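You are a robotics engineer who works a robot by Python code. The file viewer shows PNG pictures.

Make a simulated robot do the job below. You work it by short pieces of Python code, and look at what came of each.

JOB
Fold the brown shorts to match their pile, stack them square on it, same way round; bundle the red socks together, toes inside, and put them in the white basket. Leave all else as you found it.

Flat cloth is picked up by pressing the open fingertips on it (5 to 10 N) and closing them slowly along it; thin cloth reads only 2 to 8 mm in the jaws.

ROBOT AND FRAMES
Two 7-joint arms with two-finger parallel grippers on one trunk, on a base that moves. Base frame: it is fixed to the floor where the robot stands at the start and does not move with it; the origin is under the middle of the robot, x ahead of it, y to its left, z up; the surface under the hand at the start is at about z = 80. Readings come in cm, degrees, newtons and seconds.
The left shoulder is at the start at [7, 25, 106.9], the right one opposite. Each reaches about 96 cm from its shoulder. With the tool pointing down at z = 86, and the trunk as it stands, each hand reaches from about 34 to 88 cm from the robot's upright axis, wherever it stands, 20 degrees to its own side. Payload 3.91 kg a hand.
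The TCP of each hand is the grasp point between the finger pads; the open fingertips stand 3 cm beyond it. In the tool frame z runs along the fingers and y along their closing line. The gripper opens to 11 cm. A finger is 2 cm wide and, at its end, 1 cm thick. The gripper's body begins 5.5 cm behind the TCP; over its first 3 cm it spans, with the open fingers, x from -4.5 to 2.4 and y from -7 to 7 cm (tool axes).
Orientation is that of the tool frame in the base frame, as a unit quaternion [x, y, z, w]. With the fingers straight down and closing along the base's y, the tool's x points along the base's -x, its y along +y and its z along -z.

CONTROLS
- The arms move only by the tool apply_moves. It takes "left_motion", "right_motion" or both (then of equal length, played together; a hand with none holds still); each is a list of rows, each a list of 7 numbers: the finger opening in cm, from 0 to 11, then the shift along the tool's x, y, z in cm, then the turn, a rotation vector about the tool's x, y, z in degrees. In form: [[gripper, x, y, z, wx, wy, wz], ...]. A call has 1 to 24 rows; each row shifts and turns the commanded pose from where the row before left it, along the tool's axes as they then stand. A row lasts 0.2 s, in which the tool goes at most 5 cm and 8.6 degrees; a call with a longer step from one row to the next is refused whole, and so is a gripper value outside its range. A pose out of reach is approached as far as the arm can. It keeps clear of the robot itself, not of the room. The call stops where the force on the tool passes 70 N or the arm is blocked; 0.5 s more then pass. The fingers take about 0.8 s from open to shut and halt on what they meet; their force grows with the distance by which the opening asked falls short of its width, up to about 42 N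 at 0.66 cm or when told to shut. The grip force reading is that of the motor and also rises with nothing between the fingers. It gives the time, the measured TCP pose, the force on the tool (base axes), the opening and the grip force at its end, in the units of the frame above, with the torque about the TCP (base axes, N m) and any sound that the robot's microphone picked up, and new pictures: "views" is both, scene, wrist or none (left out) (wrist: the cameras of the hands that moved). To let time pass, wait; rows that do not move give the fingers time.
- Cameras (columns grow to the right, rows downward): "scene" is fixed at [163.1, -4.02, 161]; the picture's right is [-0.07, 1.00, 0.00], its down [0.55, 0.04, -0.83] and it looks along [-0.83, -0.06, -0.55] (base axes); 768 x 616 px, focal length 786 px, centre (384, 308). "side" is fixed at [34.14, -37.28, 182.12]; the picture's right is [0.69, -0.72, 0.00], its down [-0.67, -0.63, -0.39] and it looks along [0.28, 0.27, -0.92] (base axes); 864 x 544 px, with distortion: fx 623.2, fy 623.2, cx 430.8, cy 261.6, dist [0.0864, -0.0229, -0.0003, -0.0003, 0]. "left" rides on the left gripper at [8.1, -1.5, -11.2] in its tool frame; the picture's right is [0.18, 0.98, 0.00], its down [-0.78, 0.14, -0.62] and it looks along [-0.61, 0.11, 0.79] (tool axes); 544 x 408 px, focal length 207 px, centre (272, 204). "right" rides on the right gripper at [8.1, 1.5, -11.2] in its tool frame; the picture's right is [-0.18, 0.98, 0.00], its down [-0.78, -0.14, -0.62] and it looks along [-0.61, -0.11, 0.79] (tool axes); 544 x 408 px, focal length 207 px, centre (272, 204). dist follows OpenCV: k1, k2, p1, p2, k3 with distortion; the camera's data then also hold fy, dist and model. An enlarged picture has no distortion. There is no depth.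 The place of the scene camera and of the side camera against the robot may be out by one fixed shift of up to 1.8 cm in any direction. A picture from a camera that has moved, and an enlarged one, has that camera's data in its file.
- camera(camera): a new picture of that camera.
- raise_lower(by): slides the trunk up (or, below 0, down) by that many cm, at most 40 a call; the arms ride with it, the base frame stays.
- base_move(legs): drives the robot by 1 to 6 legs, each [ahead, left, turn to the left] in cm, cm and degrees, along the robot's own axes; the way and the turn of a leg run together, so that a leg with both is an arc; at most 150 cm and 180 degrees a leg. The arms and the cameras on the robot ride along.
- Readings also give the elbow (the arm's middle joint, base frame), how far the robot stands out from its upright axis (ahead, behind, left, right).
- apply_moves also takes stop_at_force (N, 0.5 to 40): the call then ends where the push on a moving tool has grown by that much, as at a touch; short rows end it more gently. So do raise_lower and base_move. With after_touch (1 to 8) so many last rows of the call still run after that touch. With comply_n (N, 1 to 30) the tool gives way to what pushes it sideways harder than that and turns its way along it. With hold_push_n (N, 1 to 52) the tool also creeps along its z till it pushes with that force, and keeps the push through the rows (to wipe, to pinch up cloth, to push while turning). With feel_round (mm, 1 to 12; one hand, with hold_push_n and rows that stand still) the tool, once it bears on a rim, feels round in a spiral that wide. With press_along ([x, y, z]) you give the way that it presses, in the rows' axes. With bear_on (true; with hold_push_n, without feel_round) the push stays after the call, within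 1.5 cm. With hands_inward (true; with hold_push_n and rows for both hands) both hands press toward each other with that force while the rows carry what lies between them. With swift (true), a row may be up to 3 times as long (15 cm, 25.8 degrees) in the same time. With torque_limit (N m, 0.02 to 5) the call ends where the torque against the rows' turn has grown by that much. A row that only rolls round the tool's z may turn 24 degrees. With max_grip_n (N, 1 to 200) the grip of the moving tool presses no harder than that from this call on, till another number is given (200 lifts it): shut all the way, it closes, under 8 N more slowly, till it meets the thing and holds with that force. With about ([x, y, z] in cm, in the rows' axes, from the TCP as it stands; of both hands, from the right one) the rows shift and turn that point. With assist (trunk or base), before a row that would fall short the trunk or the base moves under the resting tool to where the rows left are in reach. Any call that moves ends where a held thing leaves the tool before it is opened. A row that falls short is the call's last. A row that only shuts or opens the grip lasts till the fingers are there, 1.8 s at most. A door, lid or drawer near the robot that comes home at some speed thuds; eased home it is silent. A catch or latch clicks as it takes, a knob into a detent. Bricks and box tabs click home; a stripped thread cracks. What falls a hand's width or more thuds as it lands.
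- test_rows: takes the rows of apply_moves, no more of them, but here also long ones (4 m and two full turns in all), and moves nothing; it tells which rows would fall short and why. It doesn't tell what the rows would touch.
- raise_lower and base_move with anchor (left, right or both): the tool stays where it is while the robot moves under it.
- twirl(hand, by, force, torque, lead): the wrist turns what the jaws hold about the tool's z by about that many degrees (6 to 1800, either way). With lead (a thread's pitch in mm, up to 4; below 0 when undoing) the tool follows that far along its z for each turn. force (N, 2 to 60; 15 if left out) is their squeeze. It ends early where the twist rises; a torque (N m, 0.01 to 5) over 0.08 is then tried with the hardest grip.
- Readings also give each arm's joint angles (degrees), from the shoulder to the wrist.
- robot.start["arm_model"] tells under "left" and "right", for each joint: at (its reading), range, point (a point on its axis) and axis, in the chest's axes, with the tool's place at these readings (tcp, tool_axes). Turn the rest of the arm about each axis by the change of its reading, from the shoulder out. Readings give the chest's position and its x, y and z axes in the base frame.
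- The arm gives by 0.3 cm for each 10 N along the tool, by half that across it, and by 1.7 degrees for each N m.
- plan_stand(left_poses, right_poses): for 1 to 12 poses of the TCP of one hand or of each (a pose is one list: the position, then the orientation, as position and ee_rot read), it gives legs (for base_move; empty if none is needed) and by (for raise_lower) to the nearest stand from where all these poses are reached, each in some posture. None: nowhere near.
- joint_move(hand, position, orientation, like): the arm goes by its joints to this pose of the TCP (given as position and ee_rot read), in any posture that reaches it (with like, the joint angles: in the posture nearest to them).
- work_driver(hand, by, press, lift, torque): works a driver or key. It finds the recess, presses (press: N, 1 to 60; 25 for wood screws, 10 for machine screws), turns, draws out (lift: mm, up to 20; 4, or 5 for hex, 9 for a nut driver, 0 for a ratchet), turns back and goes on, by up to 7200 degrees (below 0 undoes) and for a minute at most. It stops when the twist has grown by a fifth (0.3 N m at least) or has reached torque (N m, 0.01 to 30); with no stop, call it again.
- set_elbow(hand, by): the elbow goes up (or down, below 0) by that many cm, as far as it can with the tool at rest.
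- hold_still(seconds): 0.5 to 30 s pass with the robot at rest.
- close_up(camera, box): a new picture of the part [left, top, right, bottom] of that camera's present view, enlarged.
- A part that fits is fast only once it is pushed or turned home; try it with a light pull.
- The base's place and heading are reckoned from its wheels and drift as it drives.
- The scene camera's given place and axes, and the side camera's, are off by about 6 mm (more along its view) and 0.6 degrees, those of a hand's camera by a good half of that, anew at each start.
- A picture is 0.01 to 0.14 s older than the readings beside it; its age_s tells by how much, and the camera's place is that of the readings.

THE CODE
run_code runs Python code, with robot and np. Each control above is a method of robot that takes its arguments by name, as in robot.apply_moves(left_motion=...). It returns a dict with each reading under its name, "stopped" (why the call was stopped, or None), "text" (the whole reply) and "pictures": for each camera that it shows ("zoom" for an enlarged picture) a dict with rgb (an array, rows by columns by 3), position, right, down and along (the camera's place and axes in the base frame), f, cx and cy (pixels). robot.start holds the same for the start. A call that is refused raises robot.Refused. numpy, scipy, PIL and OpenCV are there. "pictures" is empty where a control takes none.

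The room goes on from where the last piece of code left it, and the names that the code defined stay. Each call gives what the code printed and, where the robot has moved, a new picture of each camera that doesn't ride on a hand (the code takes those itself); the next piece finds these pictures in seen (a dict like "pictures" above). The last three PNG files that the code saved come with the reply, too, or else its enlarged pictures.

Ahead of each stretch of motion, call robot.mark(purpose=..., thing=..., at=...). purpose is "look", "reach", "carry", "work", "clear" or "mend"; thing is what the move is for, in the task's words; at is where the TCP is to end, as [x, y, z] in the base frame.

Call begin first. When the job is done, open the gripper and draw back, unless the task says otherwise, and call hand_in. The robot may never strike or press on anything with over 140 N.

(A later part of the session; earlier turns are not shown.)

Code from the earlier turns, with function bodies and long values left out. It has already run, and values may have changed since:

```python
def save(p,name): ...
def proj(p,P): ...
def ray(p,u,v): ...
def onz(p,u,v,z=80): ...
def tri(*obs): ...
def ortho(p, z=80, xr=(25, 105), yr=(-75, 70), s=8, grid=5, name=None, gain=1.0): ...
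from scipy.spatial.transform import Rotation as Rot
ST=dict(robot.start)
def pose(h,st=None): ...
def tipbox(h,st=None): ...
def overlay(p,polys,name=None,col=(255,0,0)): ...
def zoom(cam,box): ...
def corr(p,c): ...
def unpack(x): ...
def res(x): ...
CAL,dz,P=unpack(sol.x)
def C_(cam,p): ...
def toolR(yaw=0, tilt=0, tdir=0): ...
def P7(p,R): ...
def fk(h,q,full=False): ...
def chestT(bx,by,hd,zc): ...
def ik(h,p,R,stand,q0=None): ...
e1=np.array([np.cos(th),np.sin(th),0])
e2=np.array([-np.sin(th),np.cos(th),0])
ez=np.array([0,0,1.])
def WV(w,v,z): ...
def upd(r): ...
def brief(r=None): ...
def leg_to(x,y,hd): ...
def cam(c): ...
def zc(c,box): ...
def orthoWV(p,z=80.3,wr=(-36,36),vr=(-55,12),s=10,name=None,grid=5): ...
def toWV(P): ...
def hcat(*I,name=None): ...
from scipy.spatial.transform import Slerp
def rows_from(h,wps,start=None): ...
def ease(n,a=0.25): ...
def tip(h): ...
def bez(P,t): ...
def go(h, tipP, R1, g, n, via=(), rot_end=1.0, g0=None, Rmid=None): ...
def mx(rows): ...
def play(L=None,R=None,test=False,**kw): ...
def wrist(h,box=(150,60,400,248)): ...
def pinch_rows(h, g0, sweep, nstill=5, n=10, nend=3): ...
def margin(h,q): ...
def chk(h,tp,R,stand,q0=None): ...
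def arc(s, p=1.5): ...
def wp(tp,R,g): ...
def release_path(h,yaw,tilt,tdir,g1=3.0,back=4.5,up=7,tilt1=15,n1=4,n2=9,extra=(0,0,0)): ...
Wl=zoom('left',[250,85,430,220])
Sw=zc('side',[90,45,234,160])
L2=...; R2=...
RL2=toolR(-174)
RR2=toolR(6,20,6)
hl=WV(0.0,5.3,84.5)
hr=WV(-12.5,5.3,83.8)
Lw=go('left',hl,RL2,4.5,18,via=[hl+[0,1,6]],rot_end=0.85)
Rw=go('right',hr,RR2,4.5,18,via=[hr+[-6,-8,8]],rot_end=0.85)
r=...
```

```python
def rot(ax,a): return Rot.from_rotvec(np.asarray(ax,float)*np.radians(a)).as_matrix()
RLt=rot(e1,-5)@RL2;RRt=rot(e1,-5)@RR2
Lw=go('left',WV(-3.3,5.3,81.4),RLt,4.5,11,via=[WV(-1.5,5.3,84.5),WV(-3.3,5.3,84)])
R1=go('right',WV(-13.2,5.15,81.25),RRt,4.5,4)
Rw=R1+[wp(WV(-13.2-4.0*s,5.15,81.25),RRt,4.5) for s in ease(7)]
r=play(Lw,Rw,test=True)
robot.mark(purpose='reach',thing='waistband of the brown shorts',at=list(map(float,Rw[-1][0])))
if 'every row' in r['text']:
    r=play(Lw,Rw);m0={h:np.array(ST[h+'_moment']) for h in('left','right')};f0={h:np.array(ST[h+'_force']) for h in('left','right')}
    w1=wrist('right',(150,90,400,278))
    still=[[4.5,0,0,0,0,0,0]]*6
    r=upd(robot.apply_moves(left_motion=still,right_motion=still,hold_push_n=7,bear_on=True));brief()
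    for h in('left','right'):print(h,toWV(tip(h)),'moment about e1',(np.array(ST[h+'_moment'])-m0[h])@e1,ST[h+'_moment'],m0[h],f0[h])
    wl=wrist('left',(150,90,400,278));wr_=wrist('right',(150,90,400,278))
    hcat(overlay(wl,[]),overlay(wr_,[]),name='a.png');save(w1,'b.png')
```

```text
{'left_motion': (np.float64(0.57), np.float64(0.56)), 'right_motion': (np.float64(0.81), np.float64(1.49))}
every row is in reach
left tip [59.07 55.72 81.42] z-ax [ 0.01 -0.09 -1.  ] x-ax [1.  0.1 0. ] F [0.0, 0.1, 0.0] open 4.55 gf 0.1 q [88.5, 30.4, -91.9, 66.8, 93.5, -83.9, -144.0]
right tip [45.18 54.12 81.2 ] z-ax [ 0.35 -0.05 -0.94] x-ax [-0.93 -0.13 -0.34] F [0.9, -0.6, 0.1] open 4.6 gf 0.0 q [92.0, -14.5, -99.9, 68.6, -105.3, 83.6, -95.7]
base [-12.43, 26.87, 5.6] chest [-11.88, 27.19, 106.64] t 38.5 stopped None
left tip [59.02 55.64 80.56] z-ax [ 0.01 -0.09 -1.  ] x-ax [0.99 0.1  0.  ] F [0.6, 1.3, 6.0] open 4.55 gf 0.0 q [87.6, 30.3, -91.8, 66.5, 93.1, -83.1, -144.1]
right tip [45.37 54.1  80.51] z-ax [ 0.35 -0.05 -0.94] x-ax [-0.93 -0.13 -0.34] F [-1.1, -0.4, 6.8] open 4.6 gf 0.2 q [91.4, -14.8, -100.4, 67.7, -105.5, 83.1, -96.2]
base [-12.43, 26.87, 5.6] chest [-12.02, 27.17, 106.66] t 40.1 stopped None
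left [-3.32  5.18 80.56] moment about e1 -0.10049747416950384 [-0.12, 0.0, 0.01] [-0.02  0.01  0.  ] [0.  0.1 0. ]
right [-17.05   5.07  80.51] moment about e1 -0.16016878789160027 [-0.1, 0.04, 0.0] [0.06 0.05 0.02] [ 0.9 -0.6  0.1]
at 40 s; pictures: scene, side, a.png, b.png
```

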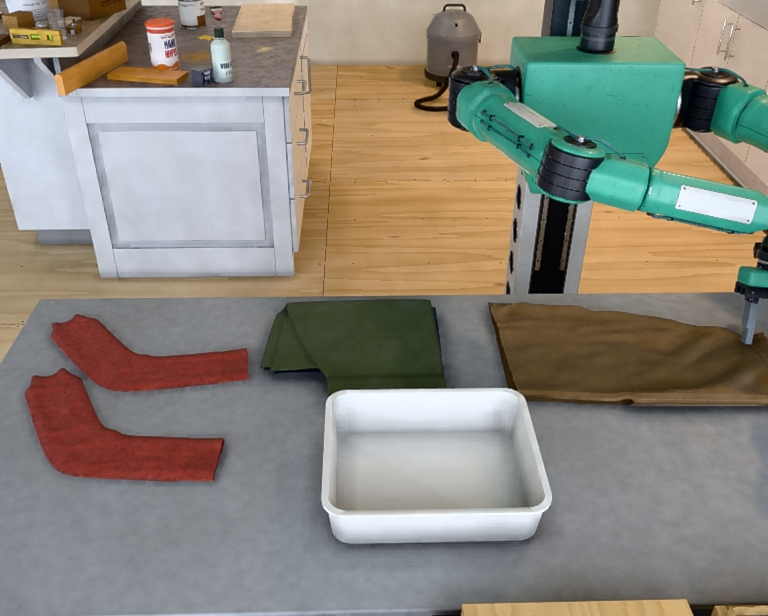

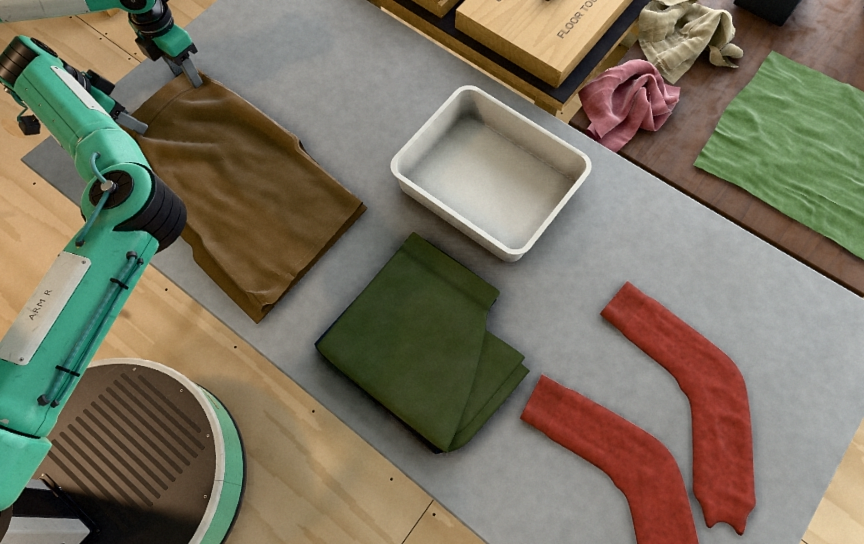

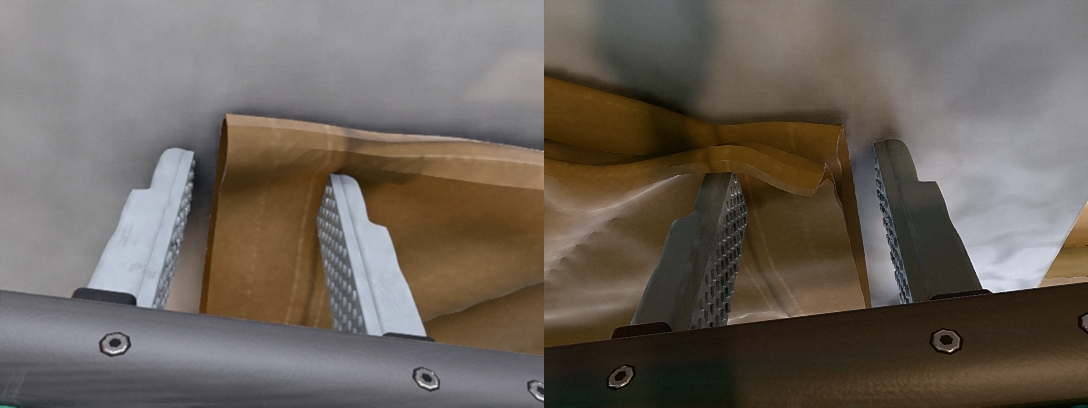

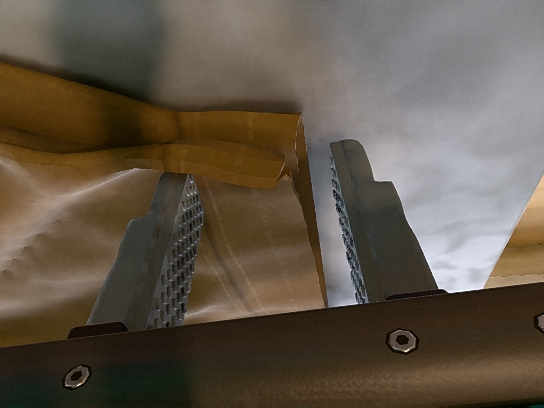

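```python
def pinch_path(h,inward,g0,gend,dtilt,n=10,nend=3):
    # inner finger stays; the tool leans further toward 'inward' so that the outer finger stays low
    p,R=pose(h);sg=-np.sign(R[:,1]@inward);I=p+3*R[:,2]-sg*R[:,1]*g0/2;ax=np.cross(-ez,inward);W=[]
    for i in range(1,n+1):
        g=g0*(1-i/n);ge=max(g,gend);Rq=rot(ax,dtilt*((g0-ge)/(g0-gend))**1.5)@R
        W.append((I+sg*Rq[:,1]*ge/2-3*Rq[:,2],Rq,max(g,0)))
    return W+[W[-1]]*nend
Lw=pinch_path('left',-e2,4.5,1.0,7);Rw=pinch_path('right',-e2,4.5,1.0,7)
r=play(Lw,Rw,test=True)
r=play(Lw,Rw,hold_push_n=7)
print(toWV(tip('left')),toWV(tip('right')))
wl=wrist('left',(150,90,400,278));wr_=wrist('right',(150,90,400,278))
hcat(overlay(wl,[]),overlay(wr_,[]),name='a.png')
Sa=zc('side',[90,0,490,340]);Sb=zc('scene',[460,230,768,476]);hcat(orthoWV(Sa,z=80.8,wr=(-36,10)),orthoWV(Sb,z=80.8,wr=(-36,10)),name='b.png')
```

```text
{'left_motion': (np.float64(0.21), np.float64(1.23)), 'right_motion': (np.float64(0.21), np.float64(1.23))}
every row is in reach
left tip [59.18 53.94 80.89] z-ax [ 0.02 -0.21 -0.98] x-ax [1.  0.1 0. ] F [-2.1, 1.6, 6.8] open 0.62 gf 18.4 q [85.6, 31.1, -88.2, 66.5, 96.3, -80.9, -145.5]
right tip [45.76 52.36 80.64] z-ax [ 0.36 -0.16 -0.92] x-ax [-0.93 -0.17 -0.34] F [1.6, 1.0, 8.4] open 0.75 gf 23.4 q [92.4, -16.2, -102.5, 65.8, -104.4, 87.8, -98.6]
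base [-12.43, 26.87, 5.6] chest [-12.06, 27.18, 106.65] t 48.1 stopped None
[-3.33  3.47 80.89] [-16.85   3.3   80.64]
at 48 s; pictures: scene, side, a.png, b.png
```

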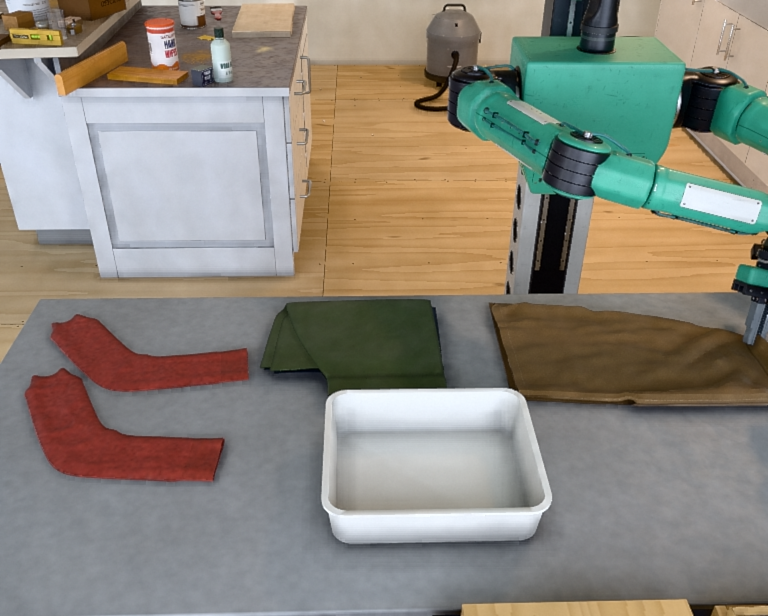

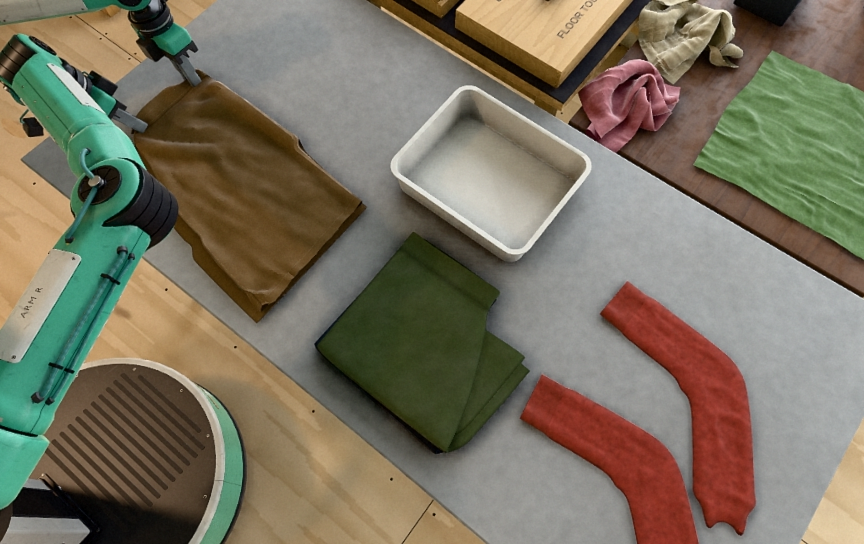

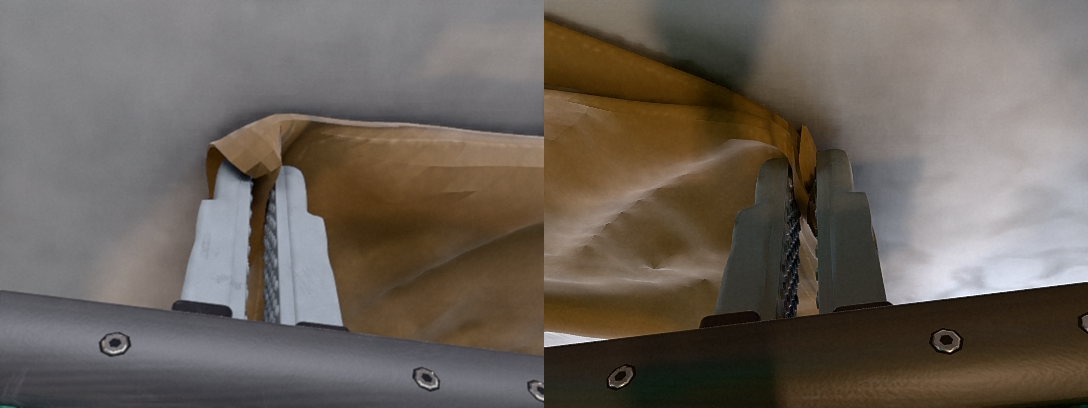

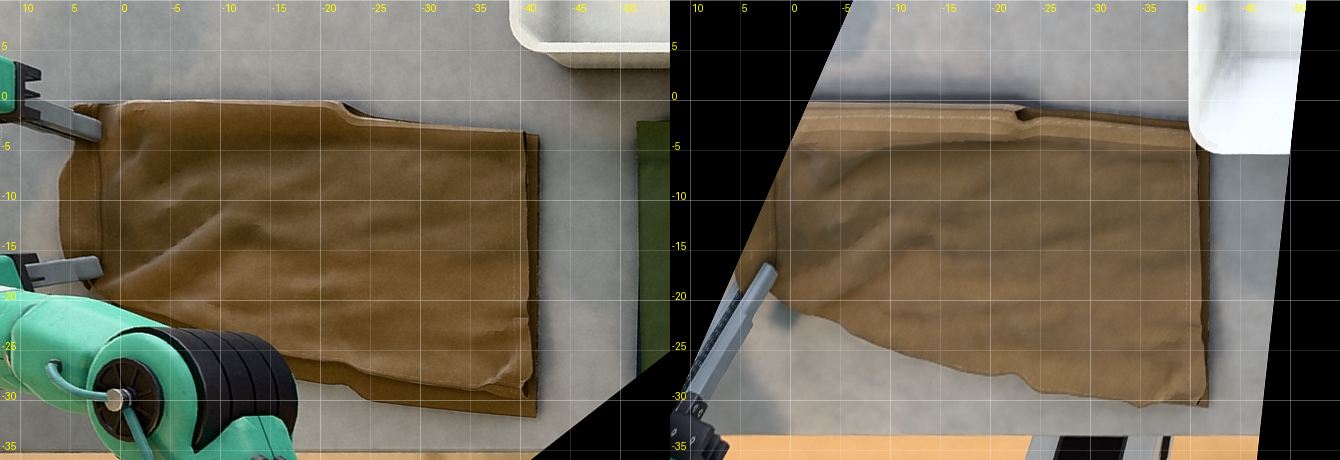

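```python
a0=toWV(tip('left'));b0=toWV(tip('right'));vm=-20.3
Lw=[];Rw=[]
for s in ease(16):
    c,n=arc(s,1.55);t=-12+20*s
    Lw.append(wp(WV(a0[0],vm+(a0[1]-vm)*c,a0[2]+20*n),rot(e1,t)@RL2,0));Rw.append(wp(WV(b0[0],vm+(b0[1]-vm)*c,b0[2]+20.2*n),rot(e1,t)@RR2,0))
r=play(Lw,Rw,test=True)
robot.mark(purpose='work',thing='fold the brown shorts across',at=list(map(float,Rw[-1][0])))
if 'every row' in r['text']:
    r=play(Lw,Rw)
    hcat(overlay(wrist('left',(100,20,444,278)),[]),overlay(wrist('right',(100,20,444,278)),[]),name='a.png')
    Sa=zc('side',[90,0,490,340]);Sb=zc('scene',[460,200,768,446]);save(Sa,'b.png');save(Sb,'c.png')
```

```text
{'left_motion': (np.float64(2.72), np.float64(1.53)), 'right_motion': (np.float64(2.71), np.float64(1.53))}
every row is in reach
left tip [ 61.7   30.16 100.43] z-ax [-0.02  0.14 -0.99] x-ax [ 0.99  0.11 -0.  ] F [-0.3, 0.0, -0.3] open 0.34 gf 42.2 q [103.4, -11.3, -90.0, 29.0, 92.2, -105.4, -139.8]
right tip [ 48.24  28.61 100.39] z-ax [ 0.33  0.17 -0.93] x-ax [-0.94 -0.05 -0.34] F [0.5, 0.4, -0.1] open 0.68 gf 20.0 q [103.0, 28.7, -84.4, 103.7, -93.8, 85.8, -103.1]
base [-12.43, 26.87, 5.6] chest [-11.86, 26.95, 106.77] t 52.5 stopped None
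at 53 s; pictures: scene, side, a.png, b.png, c.png
```

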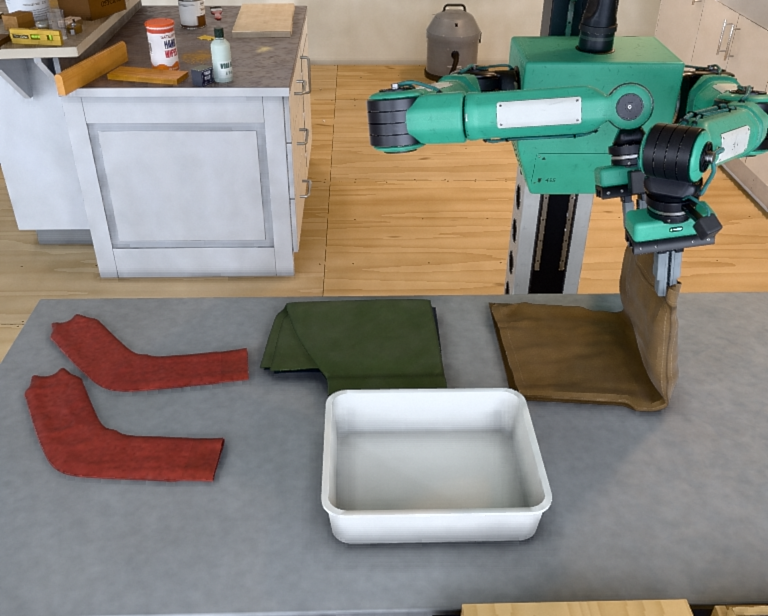

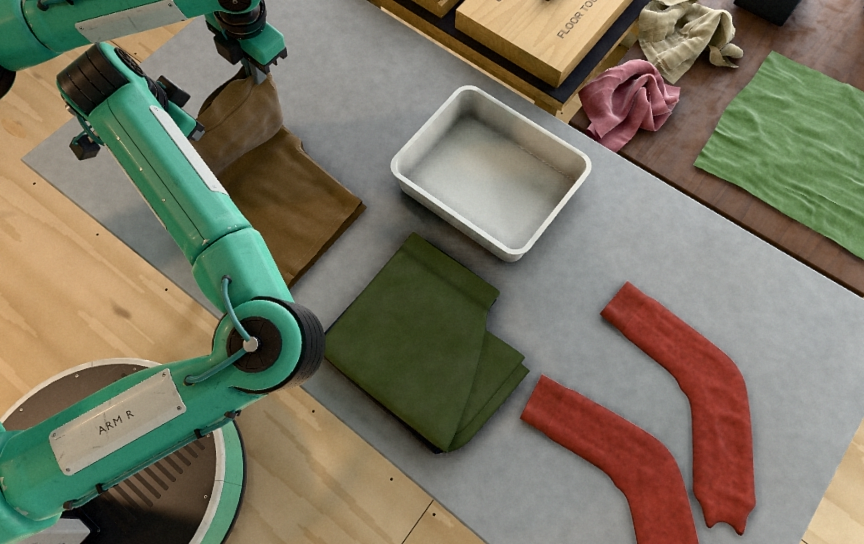

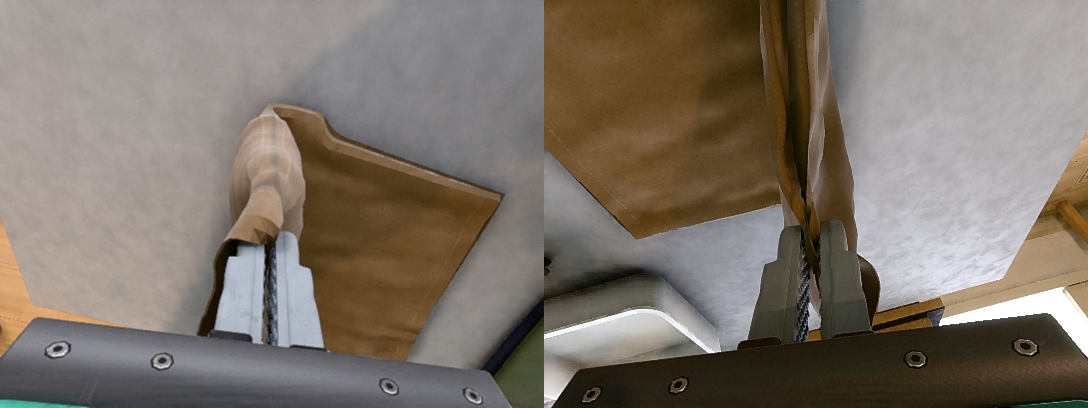

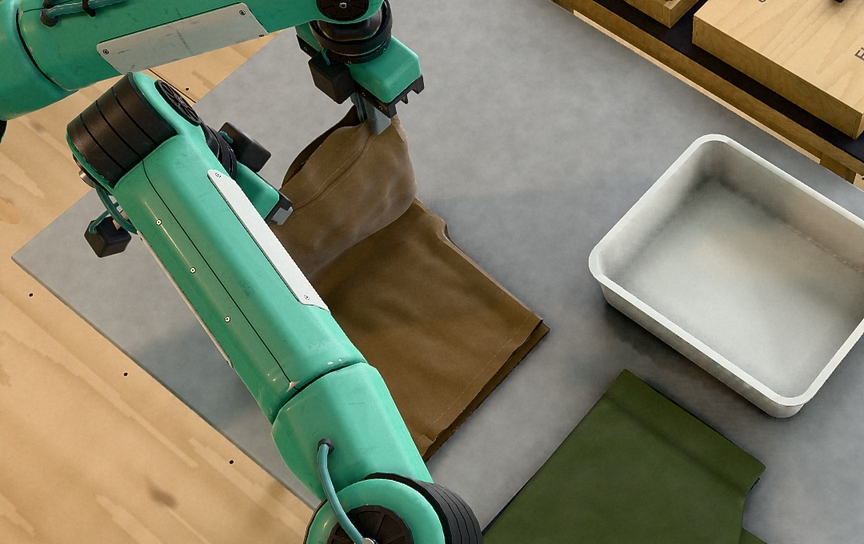

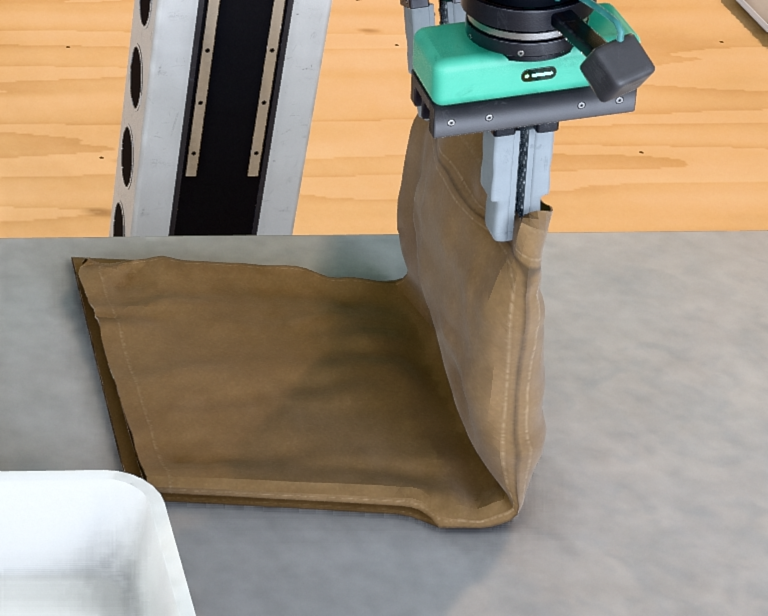

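```python
robot.mark(purpose='work',thing='fold the brown shorts across',at=list(map(float,pose('right')[0])))
r=upd(robot.base_move(legs=[leg_to(0,8,3)],anchor='both'));brief()
print(toWV(tip('left')),toWV(tip('right')))
overlay(zc('scene',[600,200,758,326]),np.concatenate([tipbox('left'),tipbox('right')]),'c.png')
Sa=zc('side',[90,0,490,340]);overlay(Sa,np.concatenate([tipbox('left'),tipbox('right')]),'b.png')
a0=toWV(tip('left'));b0=toWV(tip('right'))
a1=np.array([-3.4,-43.7,82.4]);b1=np.array([-17.0,-43.9,82.4])
Lw=[];Rw=[]
for s in ease(16):
    n,c=arc(s,1.5);t=8+27*s
    f=lambda p,q:WV(p[0]+(q[0]-p[0])*s,p[1]+(q[1]-p[1])*c,q[2]+(p[2]-q[2])*n)
    Lw.append(wp(f(a0,a1),rot(e1,t)@RL2,0));Rw.append(wp(f(b0,b1),rot(e1,t)@RR2,0))
r=play(Lw,Rw,test=True)
```

```text
left tip [ 61.61  29.83 100.39] z-ax [-0.02  0.14 -0.99] x-ax [ 0.99  0.1  -0.  ] F [-1.0, -0.2, -0.2] open 0.34 gf 42.0 q [105.7, 32.6, -89.8, 87.7, 98.7, -106.1, -121.8]
right tip [ 48.21  28.3  100.39] z-ax [ 0.33  0.17 -0.93] x-ax [-0.94 -0.05 -0.34] F [1.2, 0.2, 0.1] open 0.68 gf 20.3 q [106.2, -1.2, -83.8, 96.5, -94.2, 87.9, -82.6]
base [0.09, 8.1, 2.6] chest [0.4, 8.0, 106.69] t 58.4 stopped None
[ -3.44 -20.77 100.39] [-16.92 -20.89 100.39]
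{'left_motion': (np.float64(2.63), np.float64(2.06)), 'right_motion': (np.float64(2.63), np.float64(2.06))}
every row is in reach
at 59 s; pictures: scene, side, c.png, b.png
```

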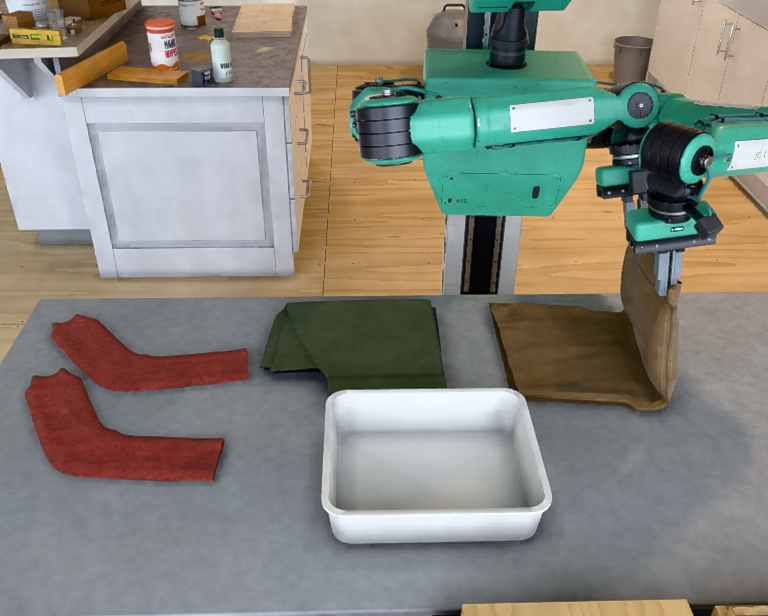

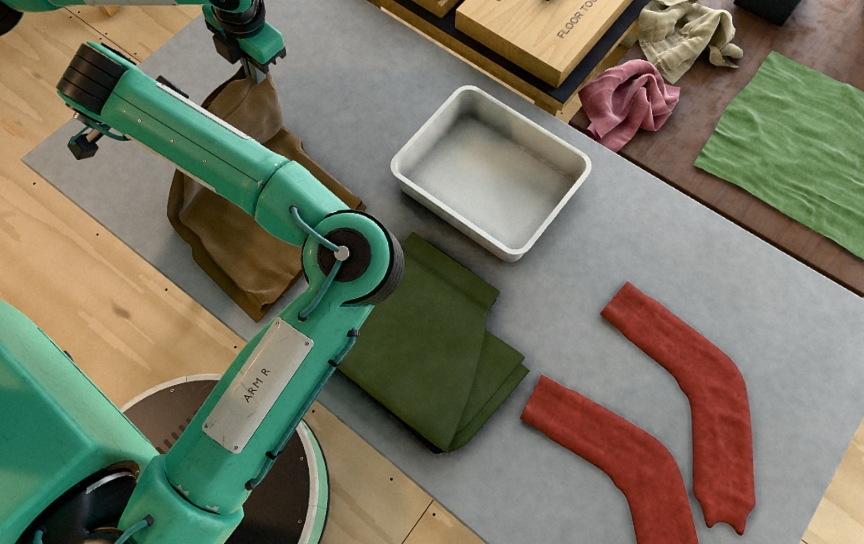

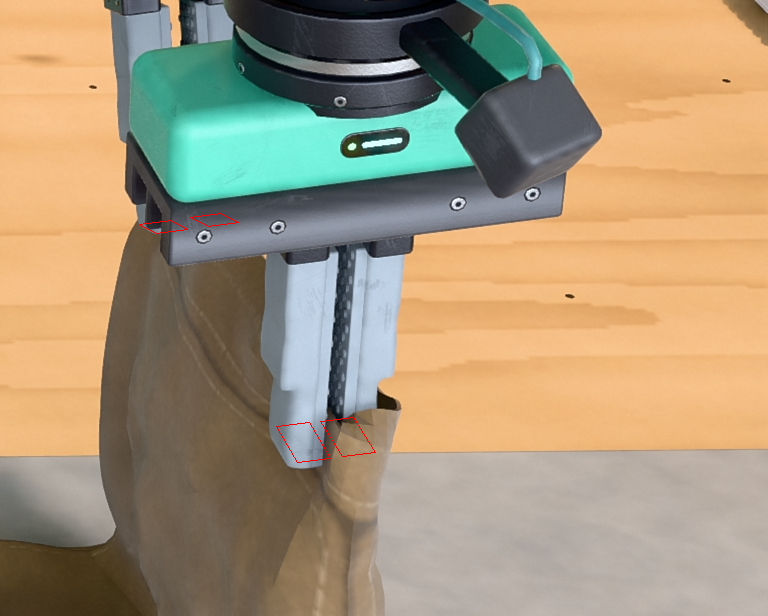

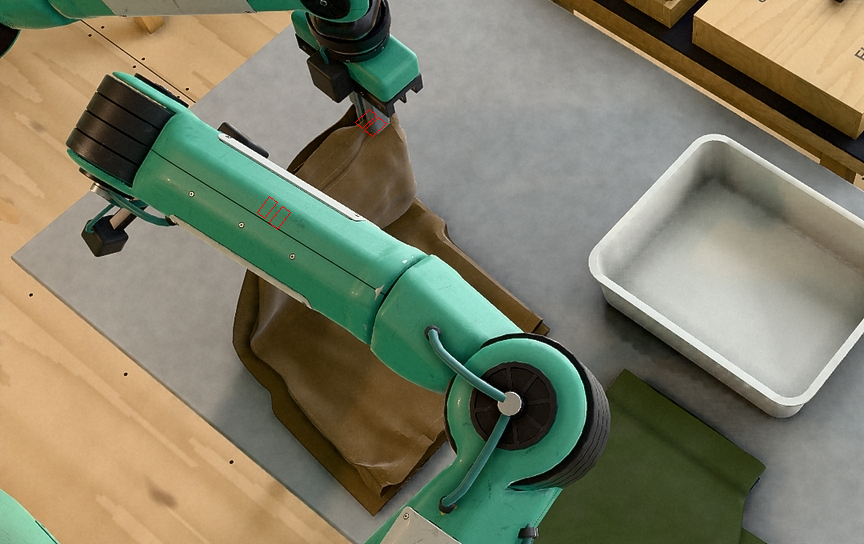

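```python
robot.mark(purpose='work',thing='fold the brown shorts across',at=list(map(float,Rw[-1][0])))
r=play(Lw,Rw)
print(toWV(tip('left')),toWV(tip('right')))
hcat(overlay(wrist('left',(100,0,444,258)),[]),overlay(wrist('right',(100,0,444,258)),[]),name='a.png')
Sa=zc('side',[130,80,450,340]);Sb=zc('scene',[440,240,700,448]);hcat(orthoWV(Sa,z=81.3,wr=(-36,6),vr=(-52,-12),s=15),orthoWV(Sb,z=81.3,wr=(-36,6),vr=(-52,-12),s=15),name='b.png');save(Sb,'c.png')
```

```text
left tip [64.11  6.86 82.35] z-ax [-0.06  0.57 -0.82] x-ax [0.99 0.1  0.  ] F [-0.3, 0.7, 0.6] open 0.36 gf 42.2 q [97.1, -13.9, -115.8, 51.8, 97.9, -104.6, -115.8]
right tip [50.55  5.33 82.42] z-ax [ 0.28  0.57 -0.77] x-ax [-0.96  0.09 -0.28] F [0.3, 1.7, 1.4] open 0.65 gf 18.7 q [76.6, 47.6, -87.4, 127.6, -117.0, 52.7, -92.0]
base [0.08, 8.1, 2.6] chest [0.4, 7.72, 106.67] t 62.9 stopped None
[ -3.35 -43.87  82.35] [-17.   -43.97  82.42]
at 63 s; pictures: scene, side, a.png, b.png, c.png
```

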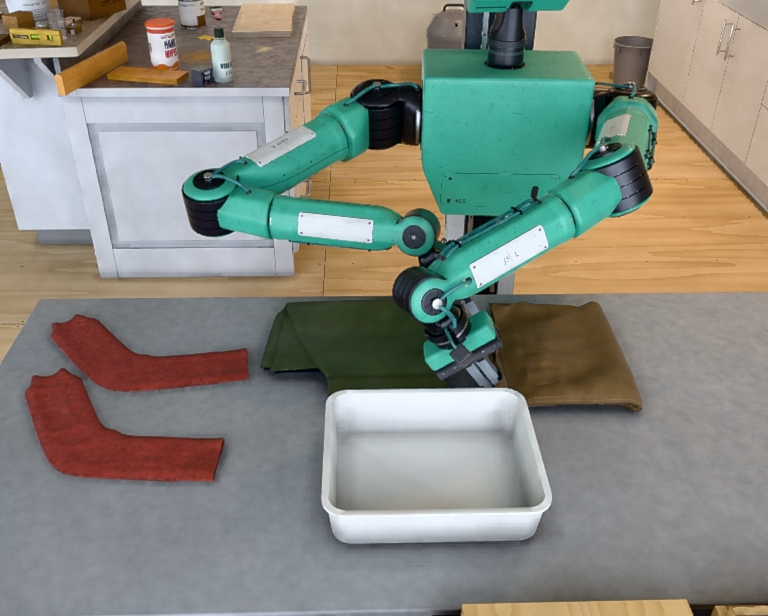

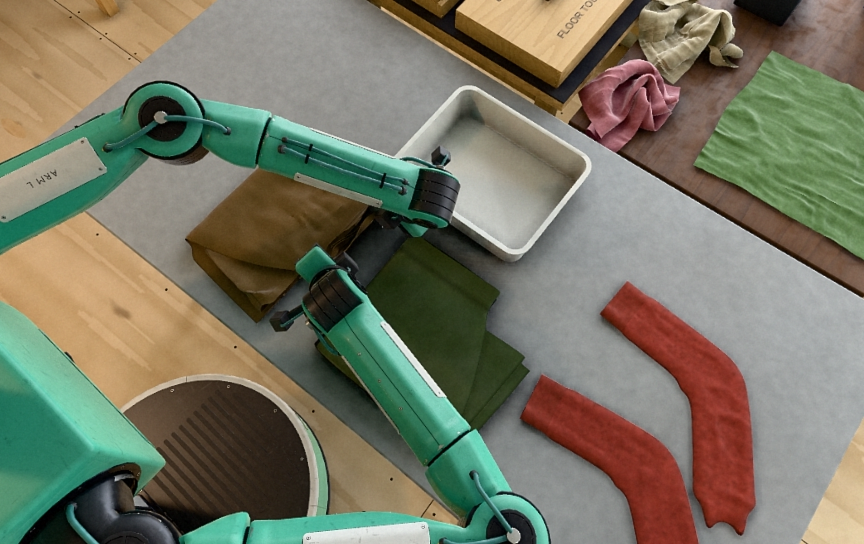

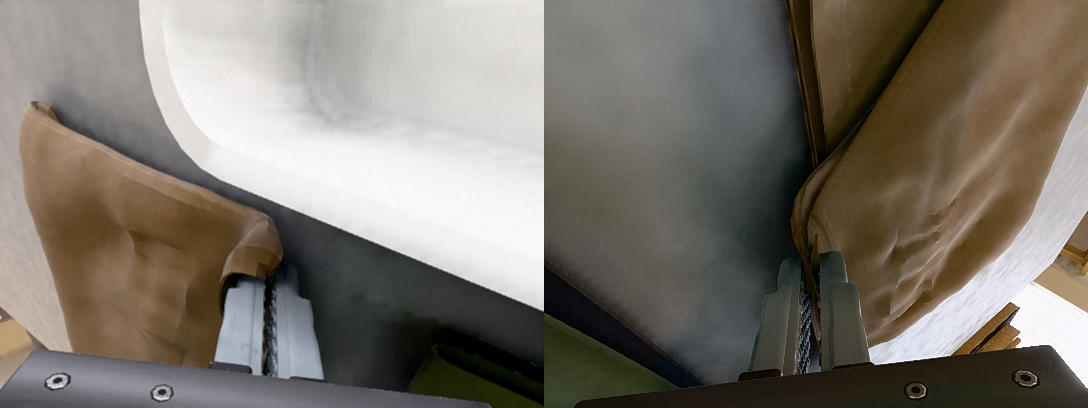

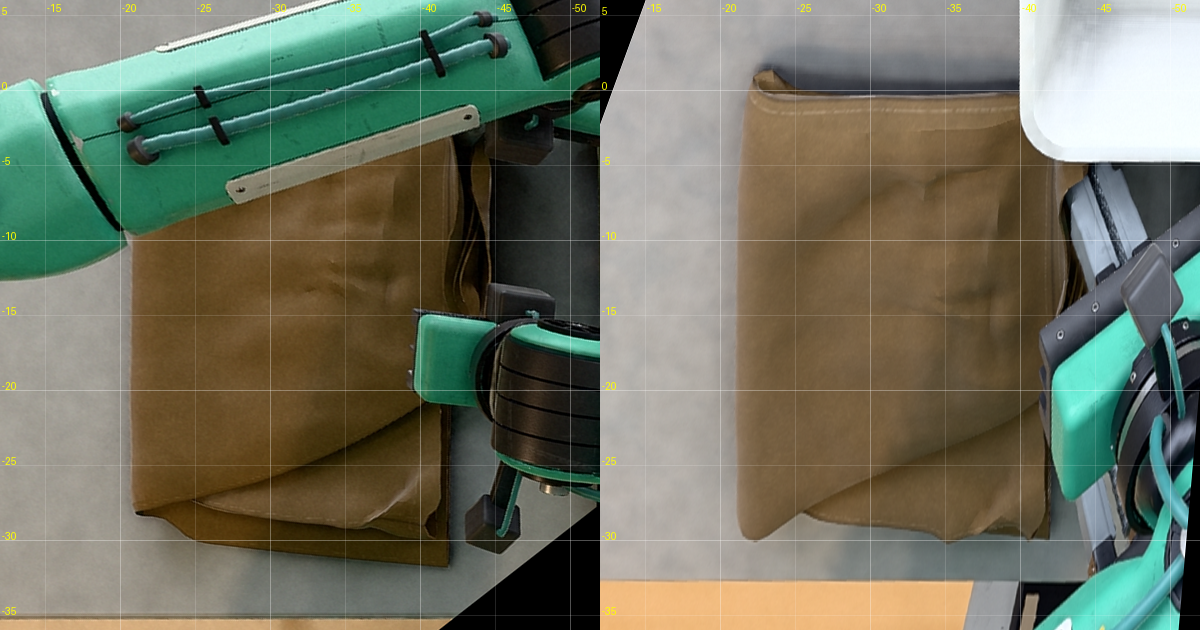

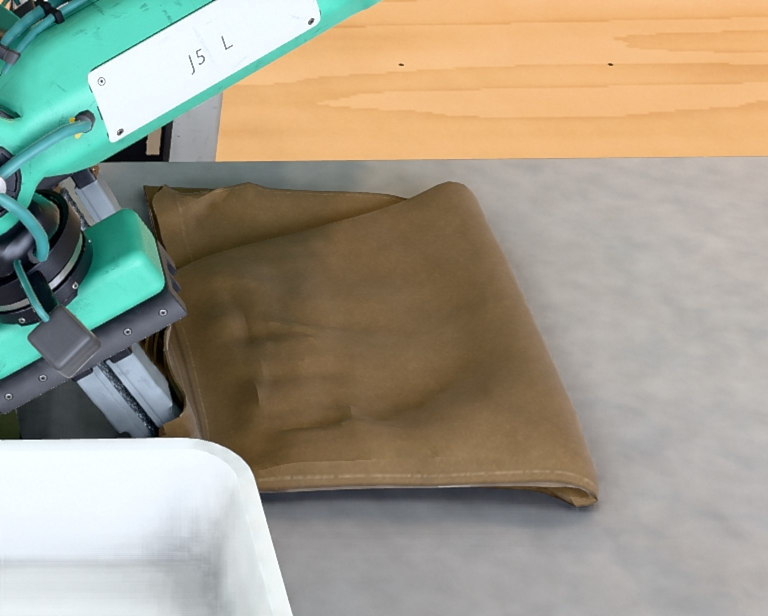

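```python
def slipout(h,Rb,t0,g1=1.7,back=3.5,up=6,t1=18):
    p=tip(h);g0=ST[h+'_opening'];nup=np.cos(np.radians(t0))*e2+np.sin(np.radians(t0))*ez;W=[]
    for s in (0.5,1,1):W.append(wp(p-nup*(g1-g0)/2*s,rot(e1,t0)@Rb,g1))
    q=p-nup*(g1-g0)/2
    for s in ease(10):
        W.append(wp(bez([q,q-e2*back*0.8,q-e2*back*1.15+ez*0.3,q-e2*back+ez*up],s),rot(e1,t0+(t1-t0)*s)@Rb,g1+1.3*max(0,2*s-1)))
    return W
Lw=slipout('left',RL2,35);Rw=slipout('right',RR2,35)
r=play(Lw,Rw,test=True)
robot.mark(purpose='clear',thing='brown shorts',at=list(map(float,Rw[-1][0])))
if 'every row' in r['text']:
    r=play(Lw,Rw)
    hcat(overlay(wrist('left',(100,0,444,258)),[]),overlay(wrist('right',(100,0,444,258)),[]),name='a.png')
    Sa=zc('side',[130,80,450,340]);Sb=zc('scene',[440,240,700,448]);hcat(orthoWV(Sa,z=81.3,wr=(-36,6),vr=(-52,-12),s=15),orthoWV(Sb,z=81.3,wr=(-36,6),vr=(-52,-12),s=15),name='b.png');save(Sb,'c.png')
```

```text
{'left_motion': (np.float64(1.42), np.float64(2.07)), 'right_motion': (np.float64(1.42), np.float64(2.07))}
every row is in reach
left tip [64.56  2.84 88.04] z-ax [-0.03  0.31 -0.95] x-ax [ 0.99  0.1  -0.  ] F [0.0, 0.3, 0.4] open 2.91 gf 0.0 q [101.3, -9.2, -106.1, 56.1, 101.7, -98.3, -114.6]
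right tip [50.93  1.46 88.1 ] z-ax [ 0.31  0.33 -0.89] x-ax [-0.95  0.01 -0.32] F [-0.1, 0.7, 0.8] open 2.99 gf 0.0 q [89.2, 45.4, -87.0, 128.3, -106.4, 71.6, -94.2]
base [0.08, 8.1, 2.6] chest [0.41, 7.72, 106.75] t 66.1 stopped None
at 66 s; pictures: scene, side, a.png, b.png, c.png
```

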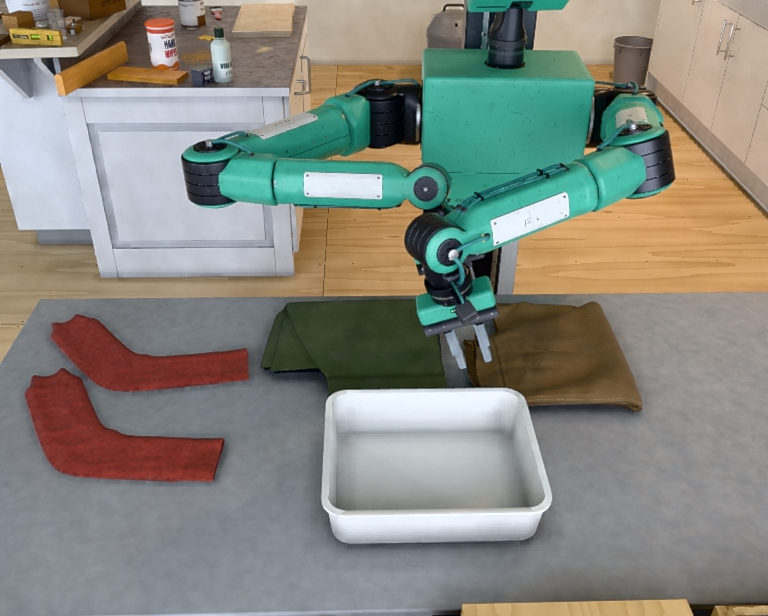

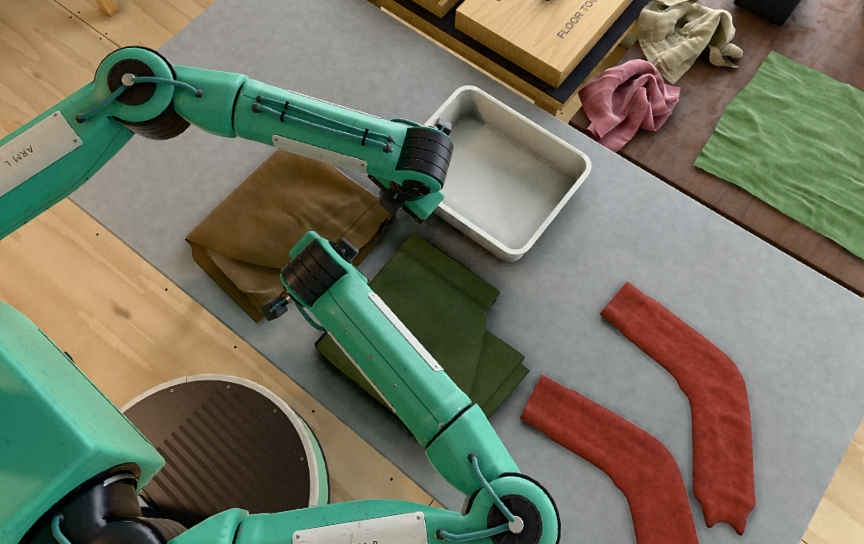

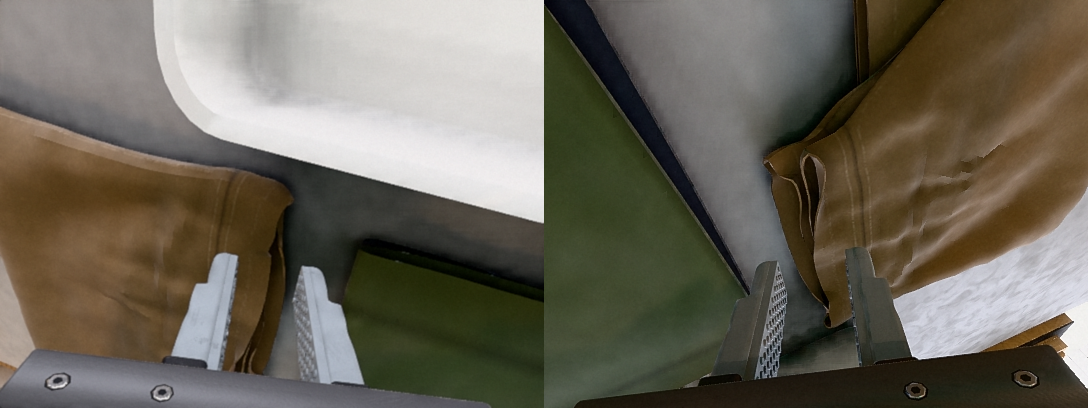

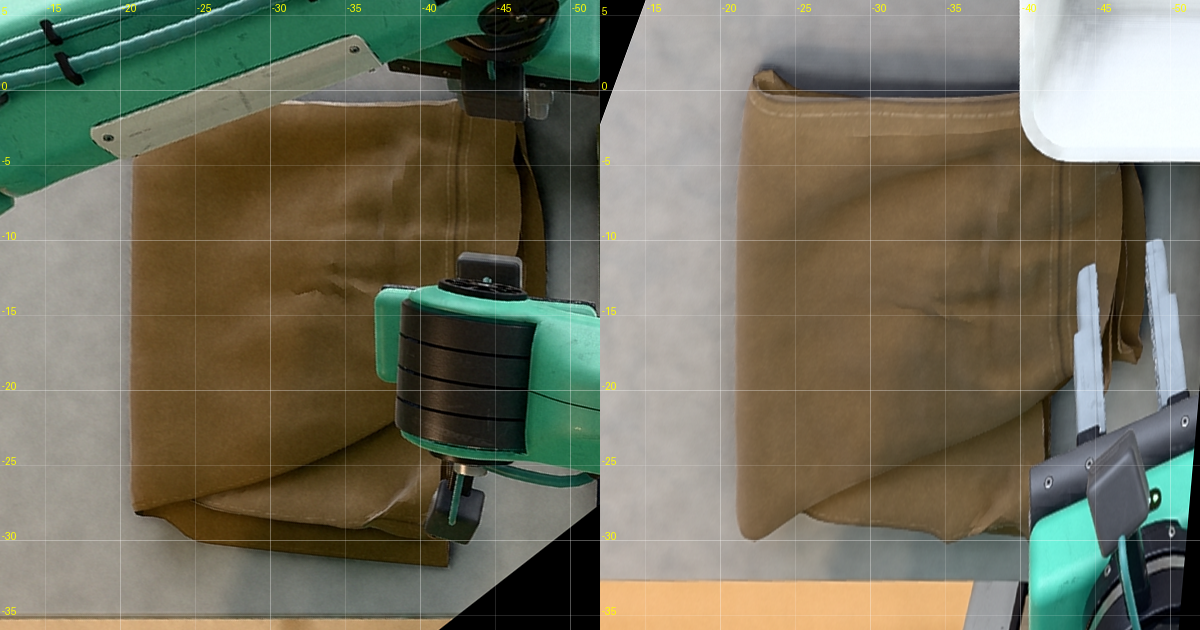

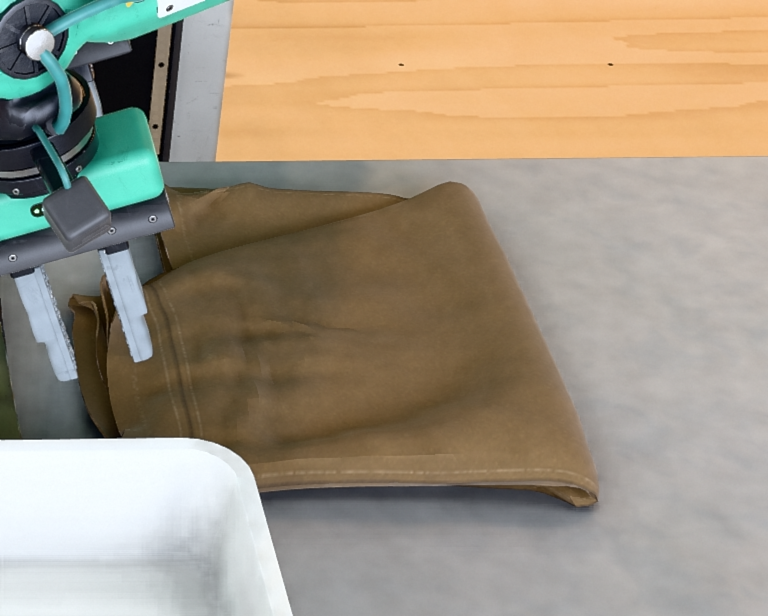

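```python
RB=toolR(-174)
def spin(h,tipP,R1,g,n,via,yaw0,yaw1,rot_end=0.95):
    # like go(), but the yaw runs the stated way round while the lean blends
    p,R=pose(h);A0=R@toolR(yaw0).T;A1=R1@toolR(yaw1).T;sl=Slerp([0,1],Rot.from_matrix([A0,A1]))
    W=go(h,tipP,R,g,n,via=via);out=[]
    for k,(q,Rq,gg) in enumerate(W):
        t=q+3*Rq[:,2];s=min(1,ease(n,0.1)[k]/rot_end);Rn=sl(s).as_matrix()@toolR(yaw0+(yaw1-yaw0)*s);out.append((t-3*Rn[:,2],Rn,gg))
    return out
RF=rot(e1,-8)@RB
hl=WV(-4.0,-22.2,85);hr=WV(-23.6,-22.2,85)
Lw=go('left',hl,RF,5,24,via=[WV(-1,-38,90),hl+[1,0,4]])
Rw=spin('right',hr,RF,5,24,[WV(-24,-45,90),hr+[0,0,5]],6,-174,1.0)
r=play(Lw,Rw,test=True)
for tt in (20,25,30):
    Lx=[Lw[i] for i in (3,7,11,15,19,23)]+[wp(WV(-4,-24,81),rot(e1,-tt)@RB,1)];Rx=[Rw[i] for i in (3,7,11,15,19,23)]+[wp(WV(-23.6,-24,81),rot(e1,-tt)@RB,1)]
    print(tt,robot.test_rows(left_motion=rows_from('left',Lx),right_motion=rows_from('right',Rx))['text'])
```

```text
{'left_motion': (np.float64(1.46), np.float64(1.34)), 'right_motion': (np.float64(1.53), np.float64(8.0))}
every row is in reach
20 every row is in reach
25 every row is in reach
30 every row is in reach
at 66 s; pictures: scene, side
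```

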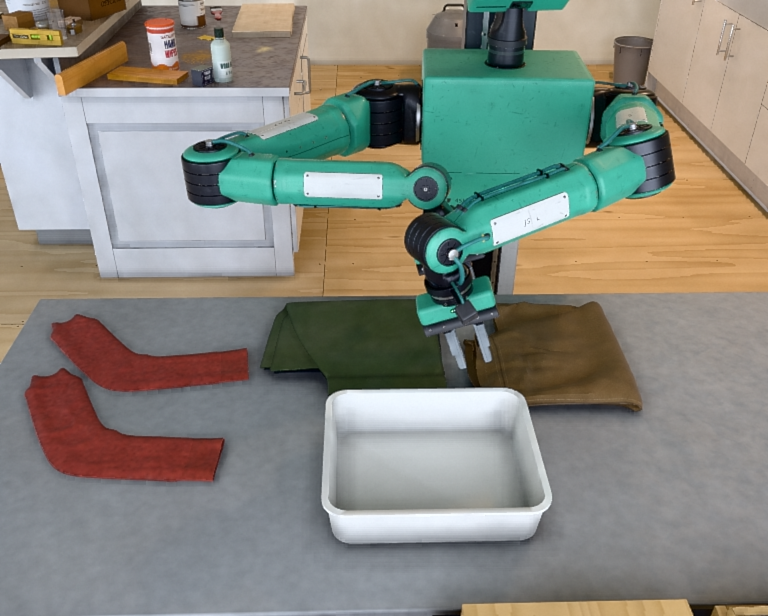

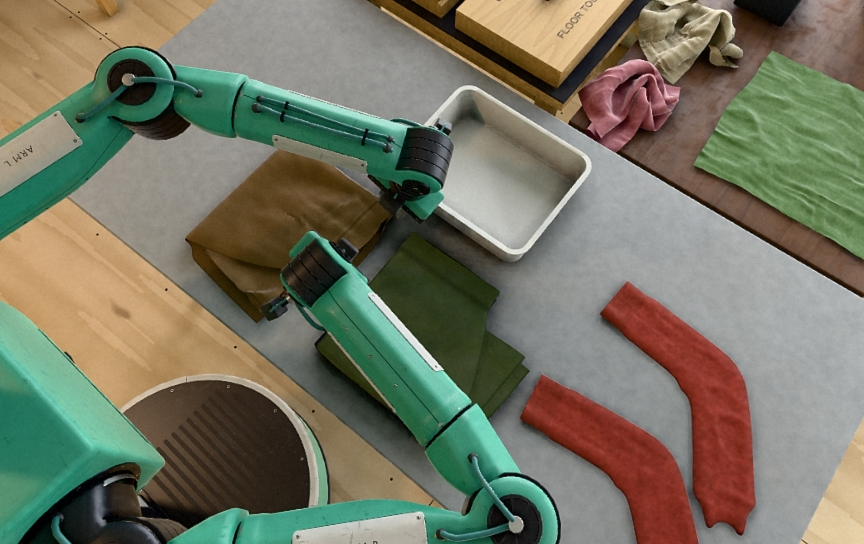

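```python
pre=zc('side',[165,205,309,325])
robot.mark(purpose='reach',thing='fold edge of the brown shorts',at=list(map(float,Rw[-1][0])))
r=play(Lw,Rw)
wl=wrist('left',(100,20,444,278));wr_=wrist('right',(100,20,444,278))
hcat(overlay(wl,tipbox('left')),overlay(wr_,tipbox('right')),name='a.png')
hcat(orthoWV(wl,z=81.2,wr=(-30,3),vr=(-32,-16),s=22,grid=1),orthoWV(wr_,z=81.2,wr=(-30,3),vr=(-32,-16),s=22,grid=1),name='b.png')
save(pre,'c.png')
```

```text
left tip [61.16 28.36 84.88] z-ax [ 0.02 -0.14 -0.99] x-ax [0.99 0.1  0.  ] F [0.1, 0.1, -0.1] open 4.81 gf 0.0 q [98.7, 40.0, -101.9, 95.8, 100.1, -76.1, -123.0]
right tip [41.67 26.28 84.9 ] z-ax [ 0.02 -0.14 -0.99] x-ax [0.99 0.11 0.  ] F [0.1, -0.5, -0.4] open 5.07 gf 0.0 q [91.2, -8.1, -90.8, 91.9, -88.3, 97.2, 96.7]
base [0.08, 8.1, 2.6] chest [0.39, 8.02, 106.71] t 72.0 stopped None
at 72 s; pictures: scene, side, a.png, b.png, c.png
```

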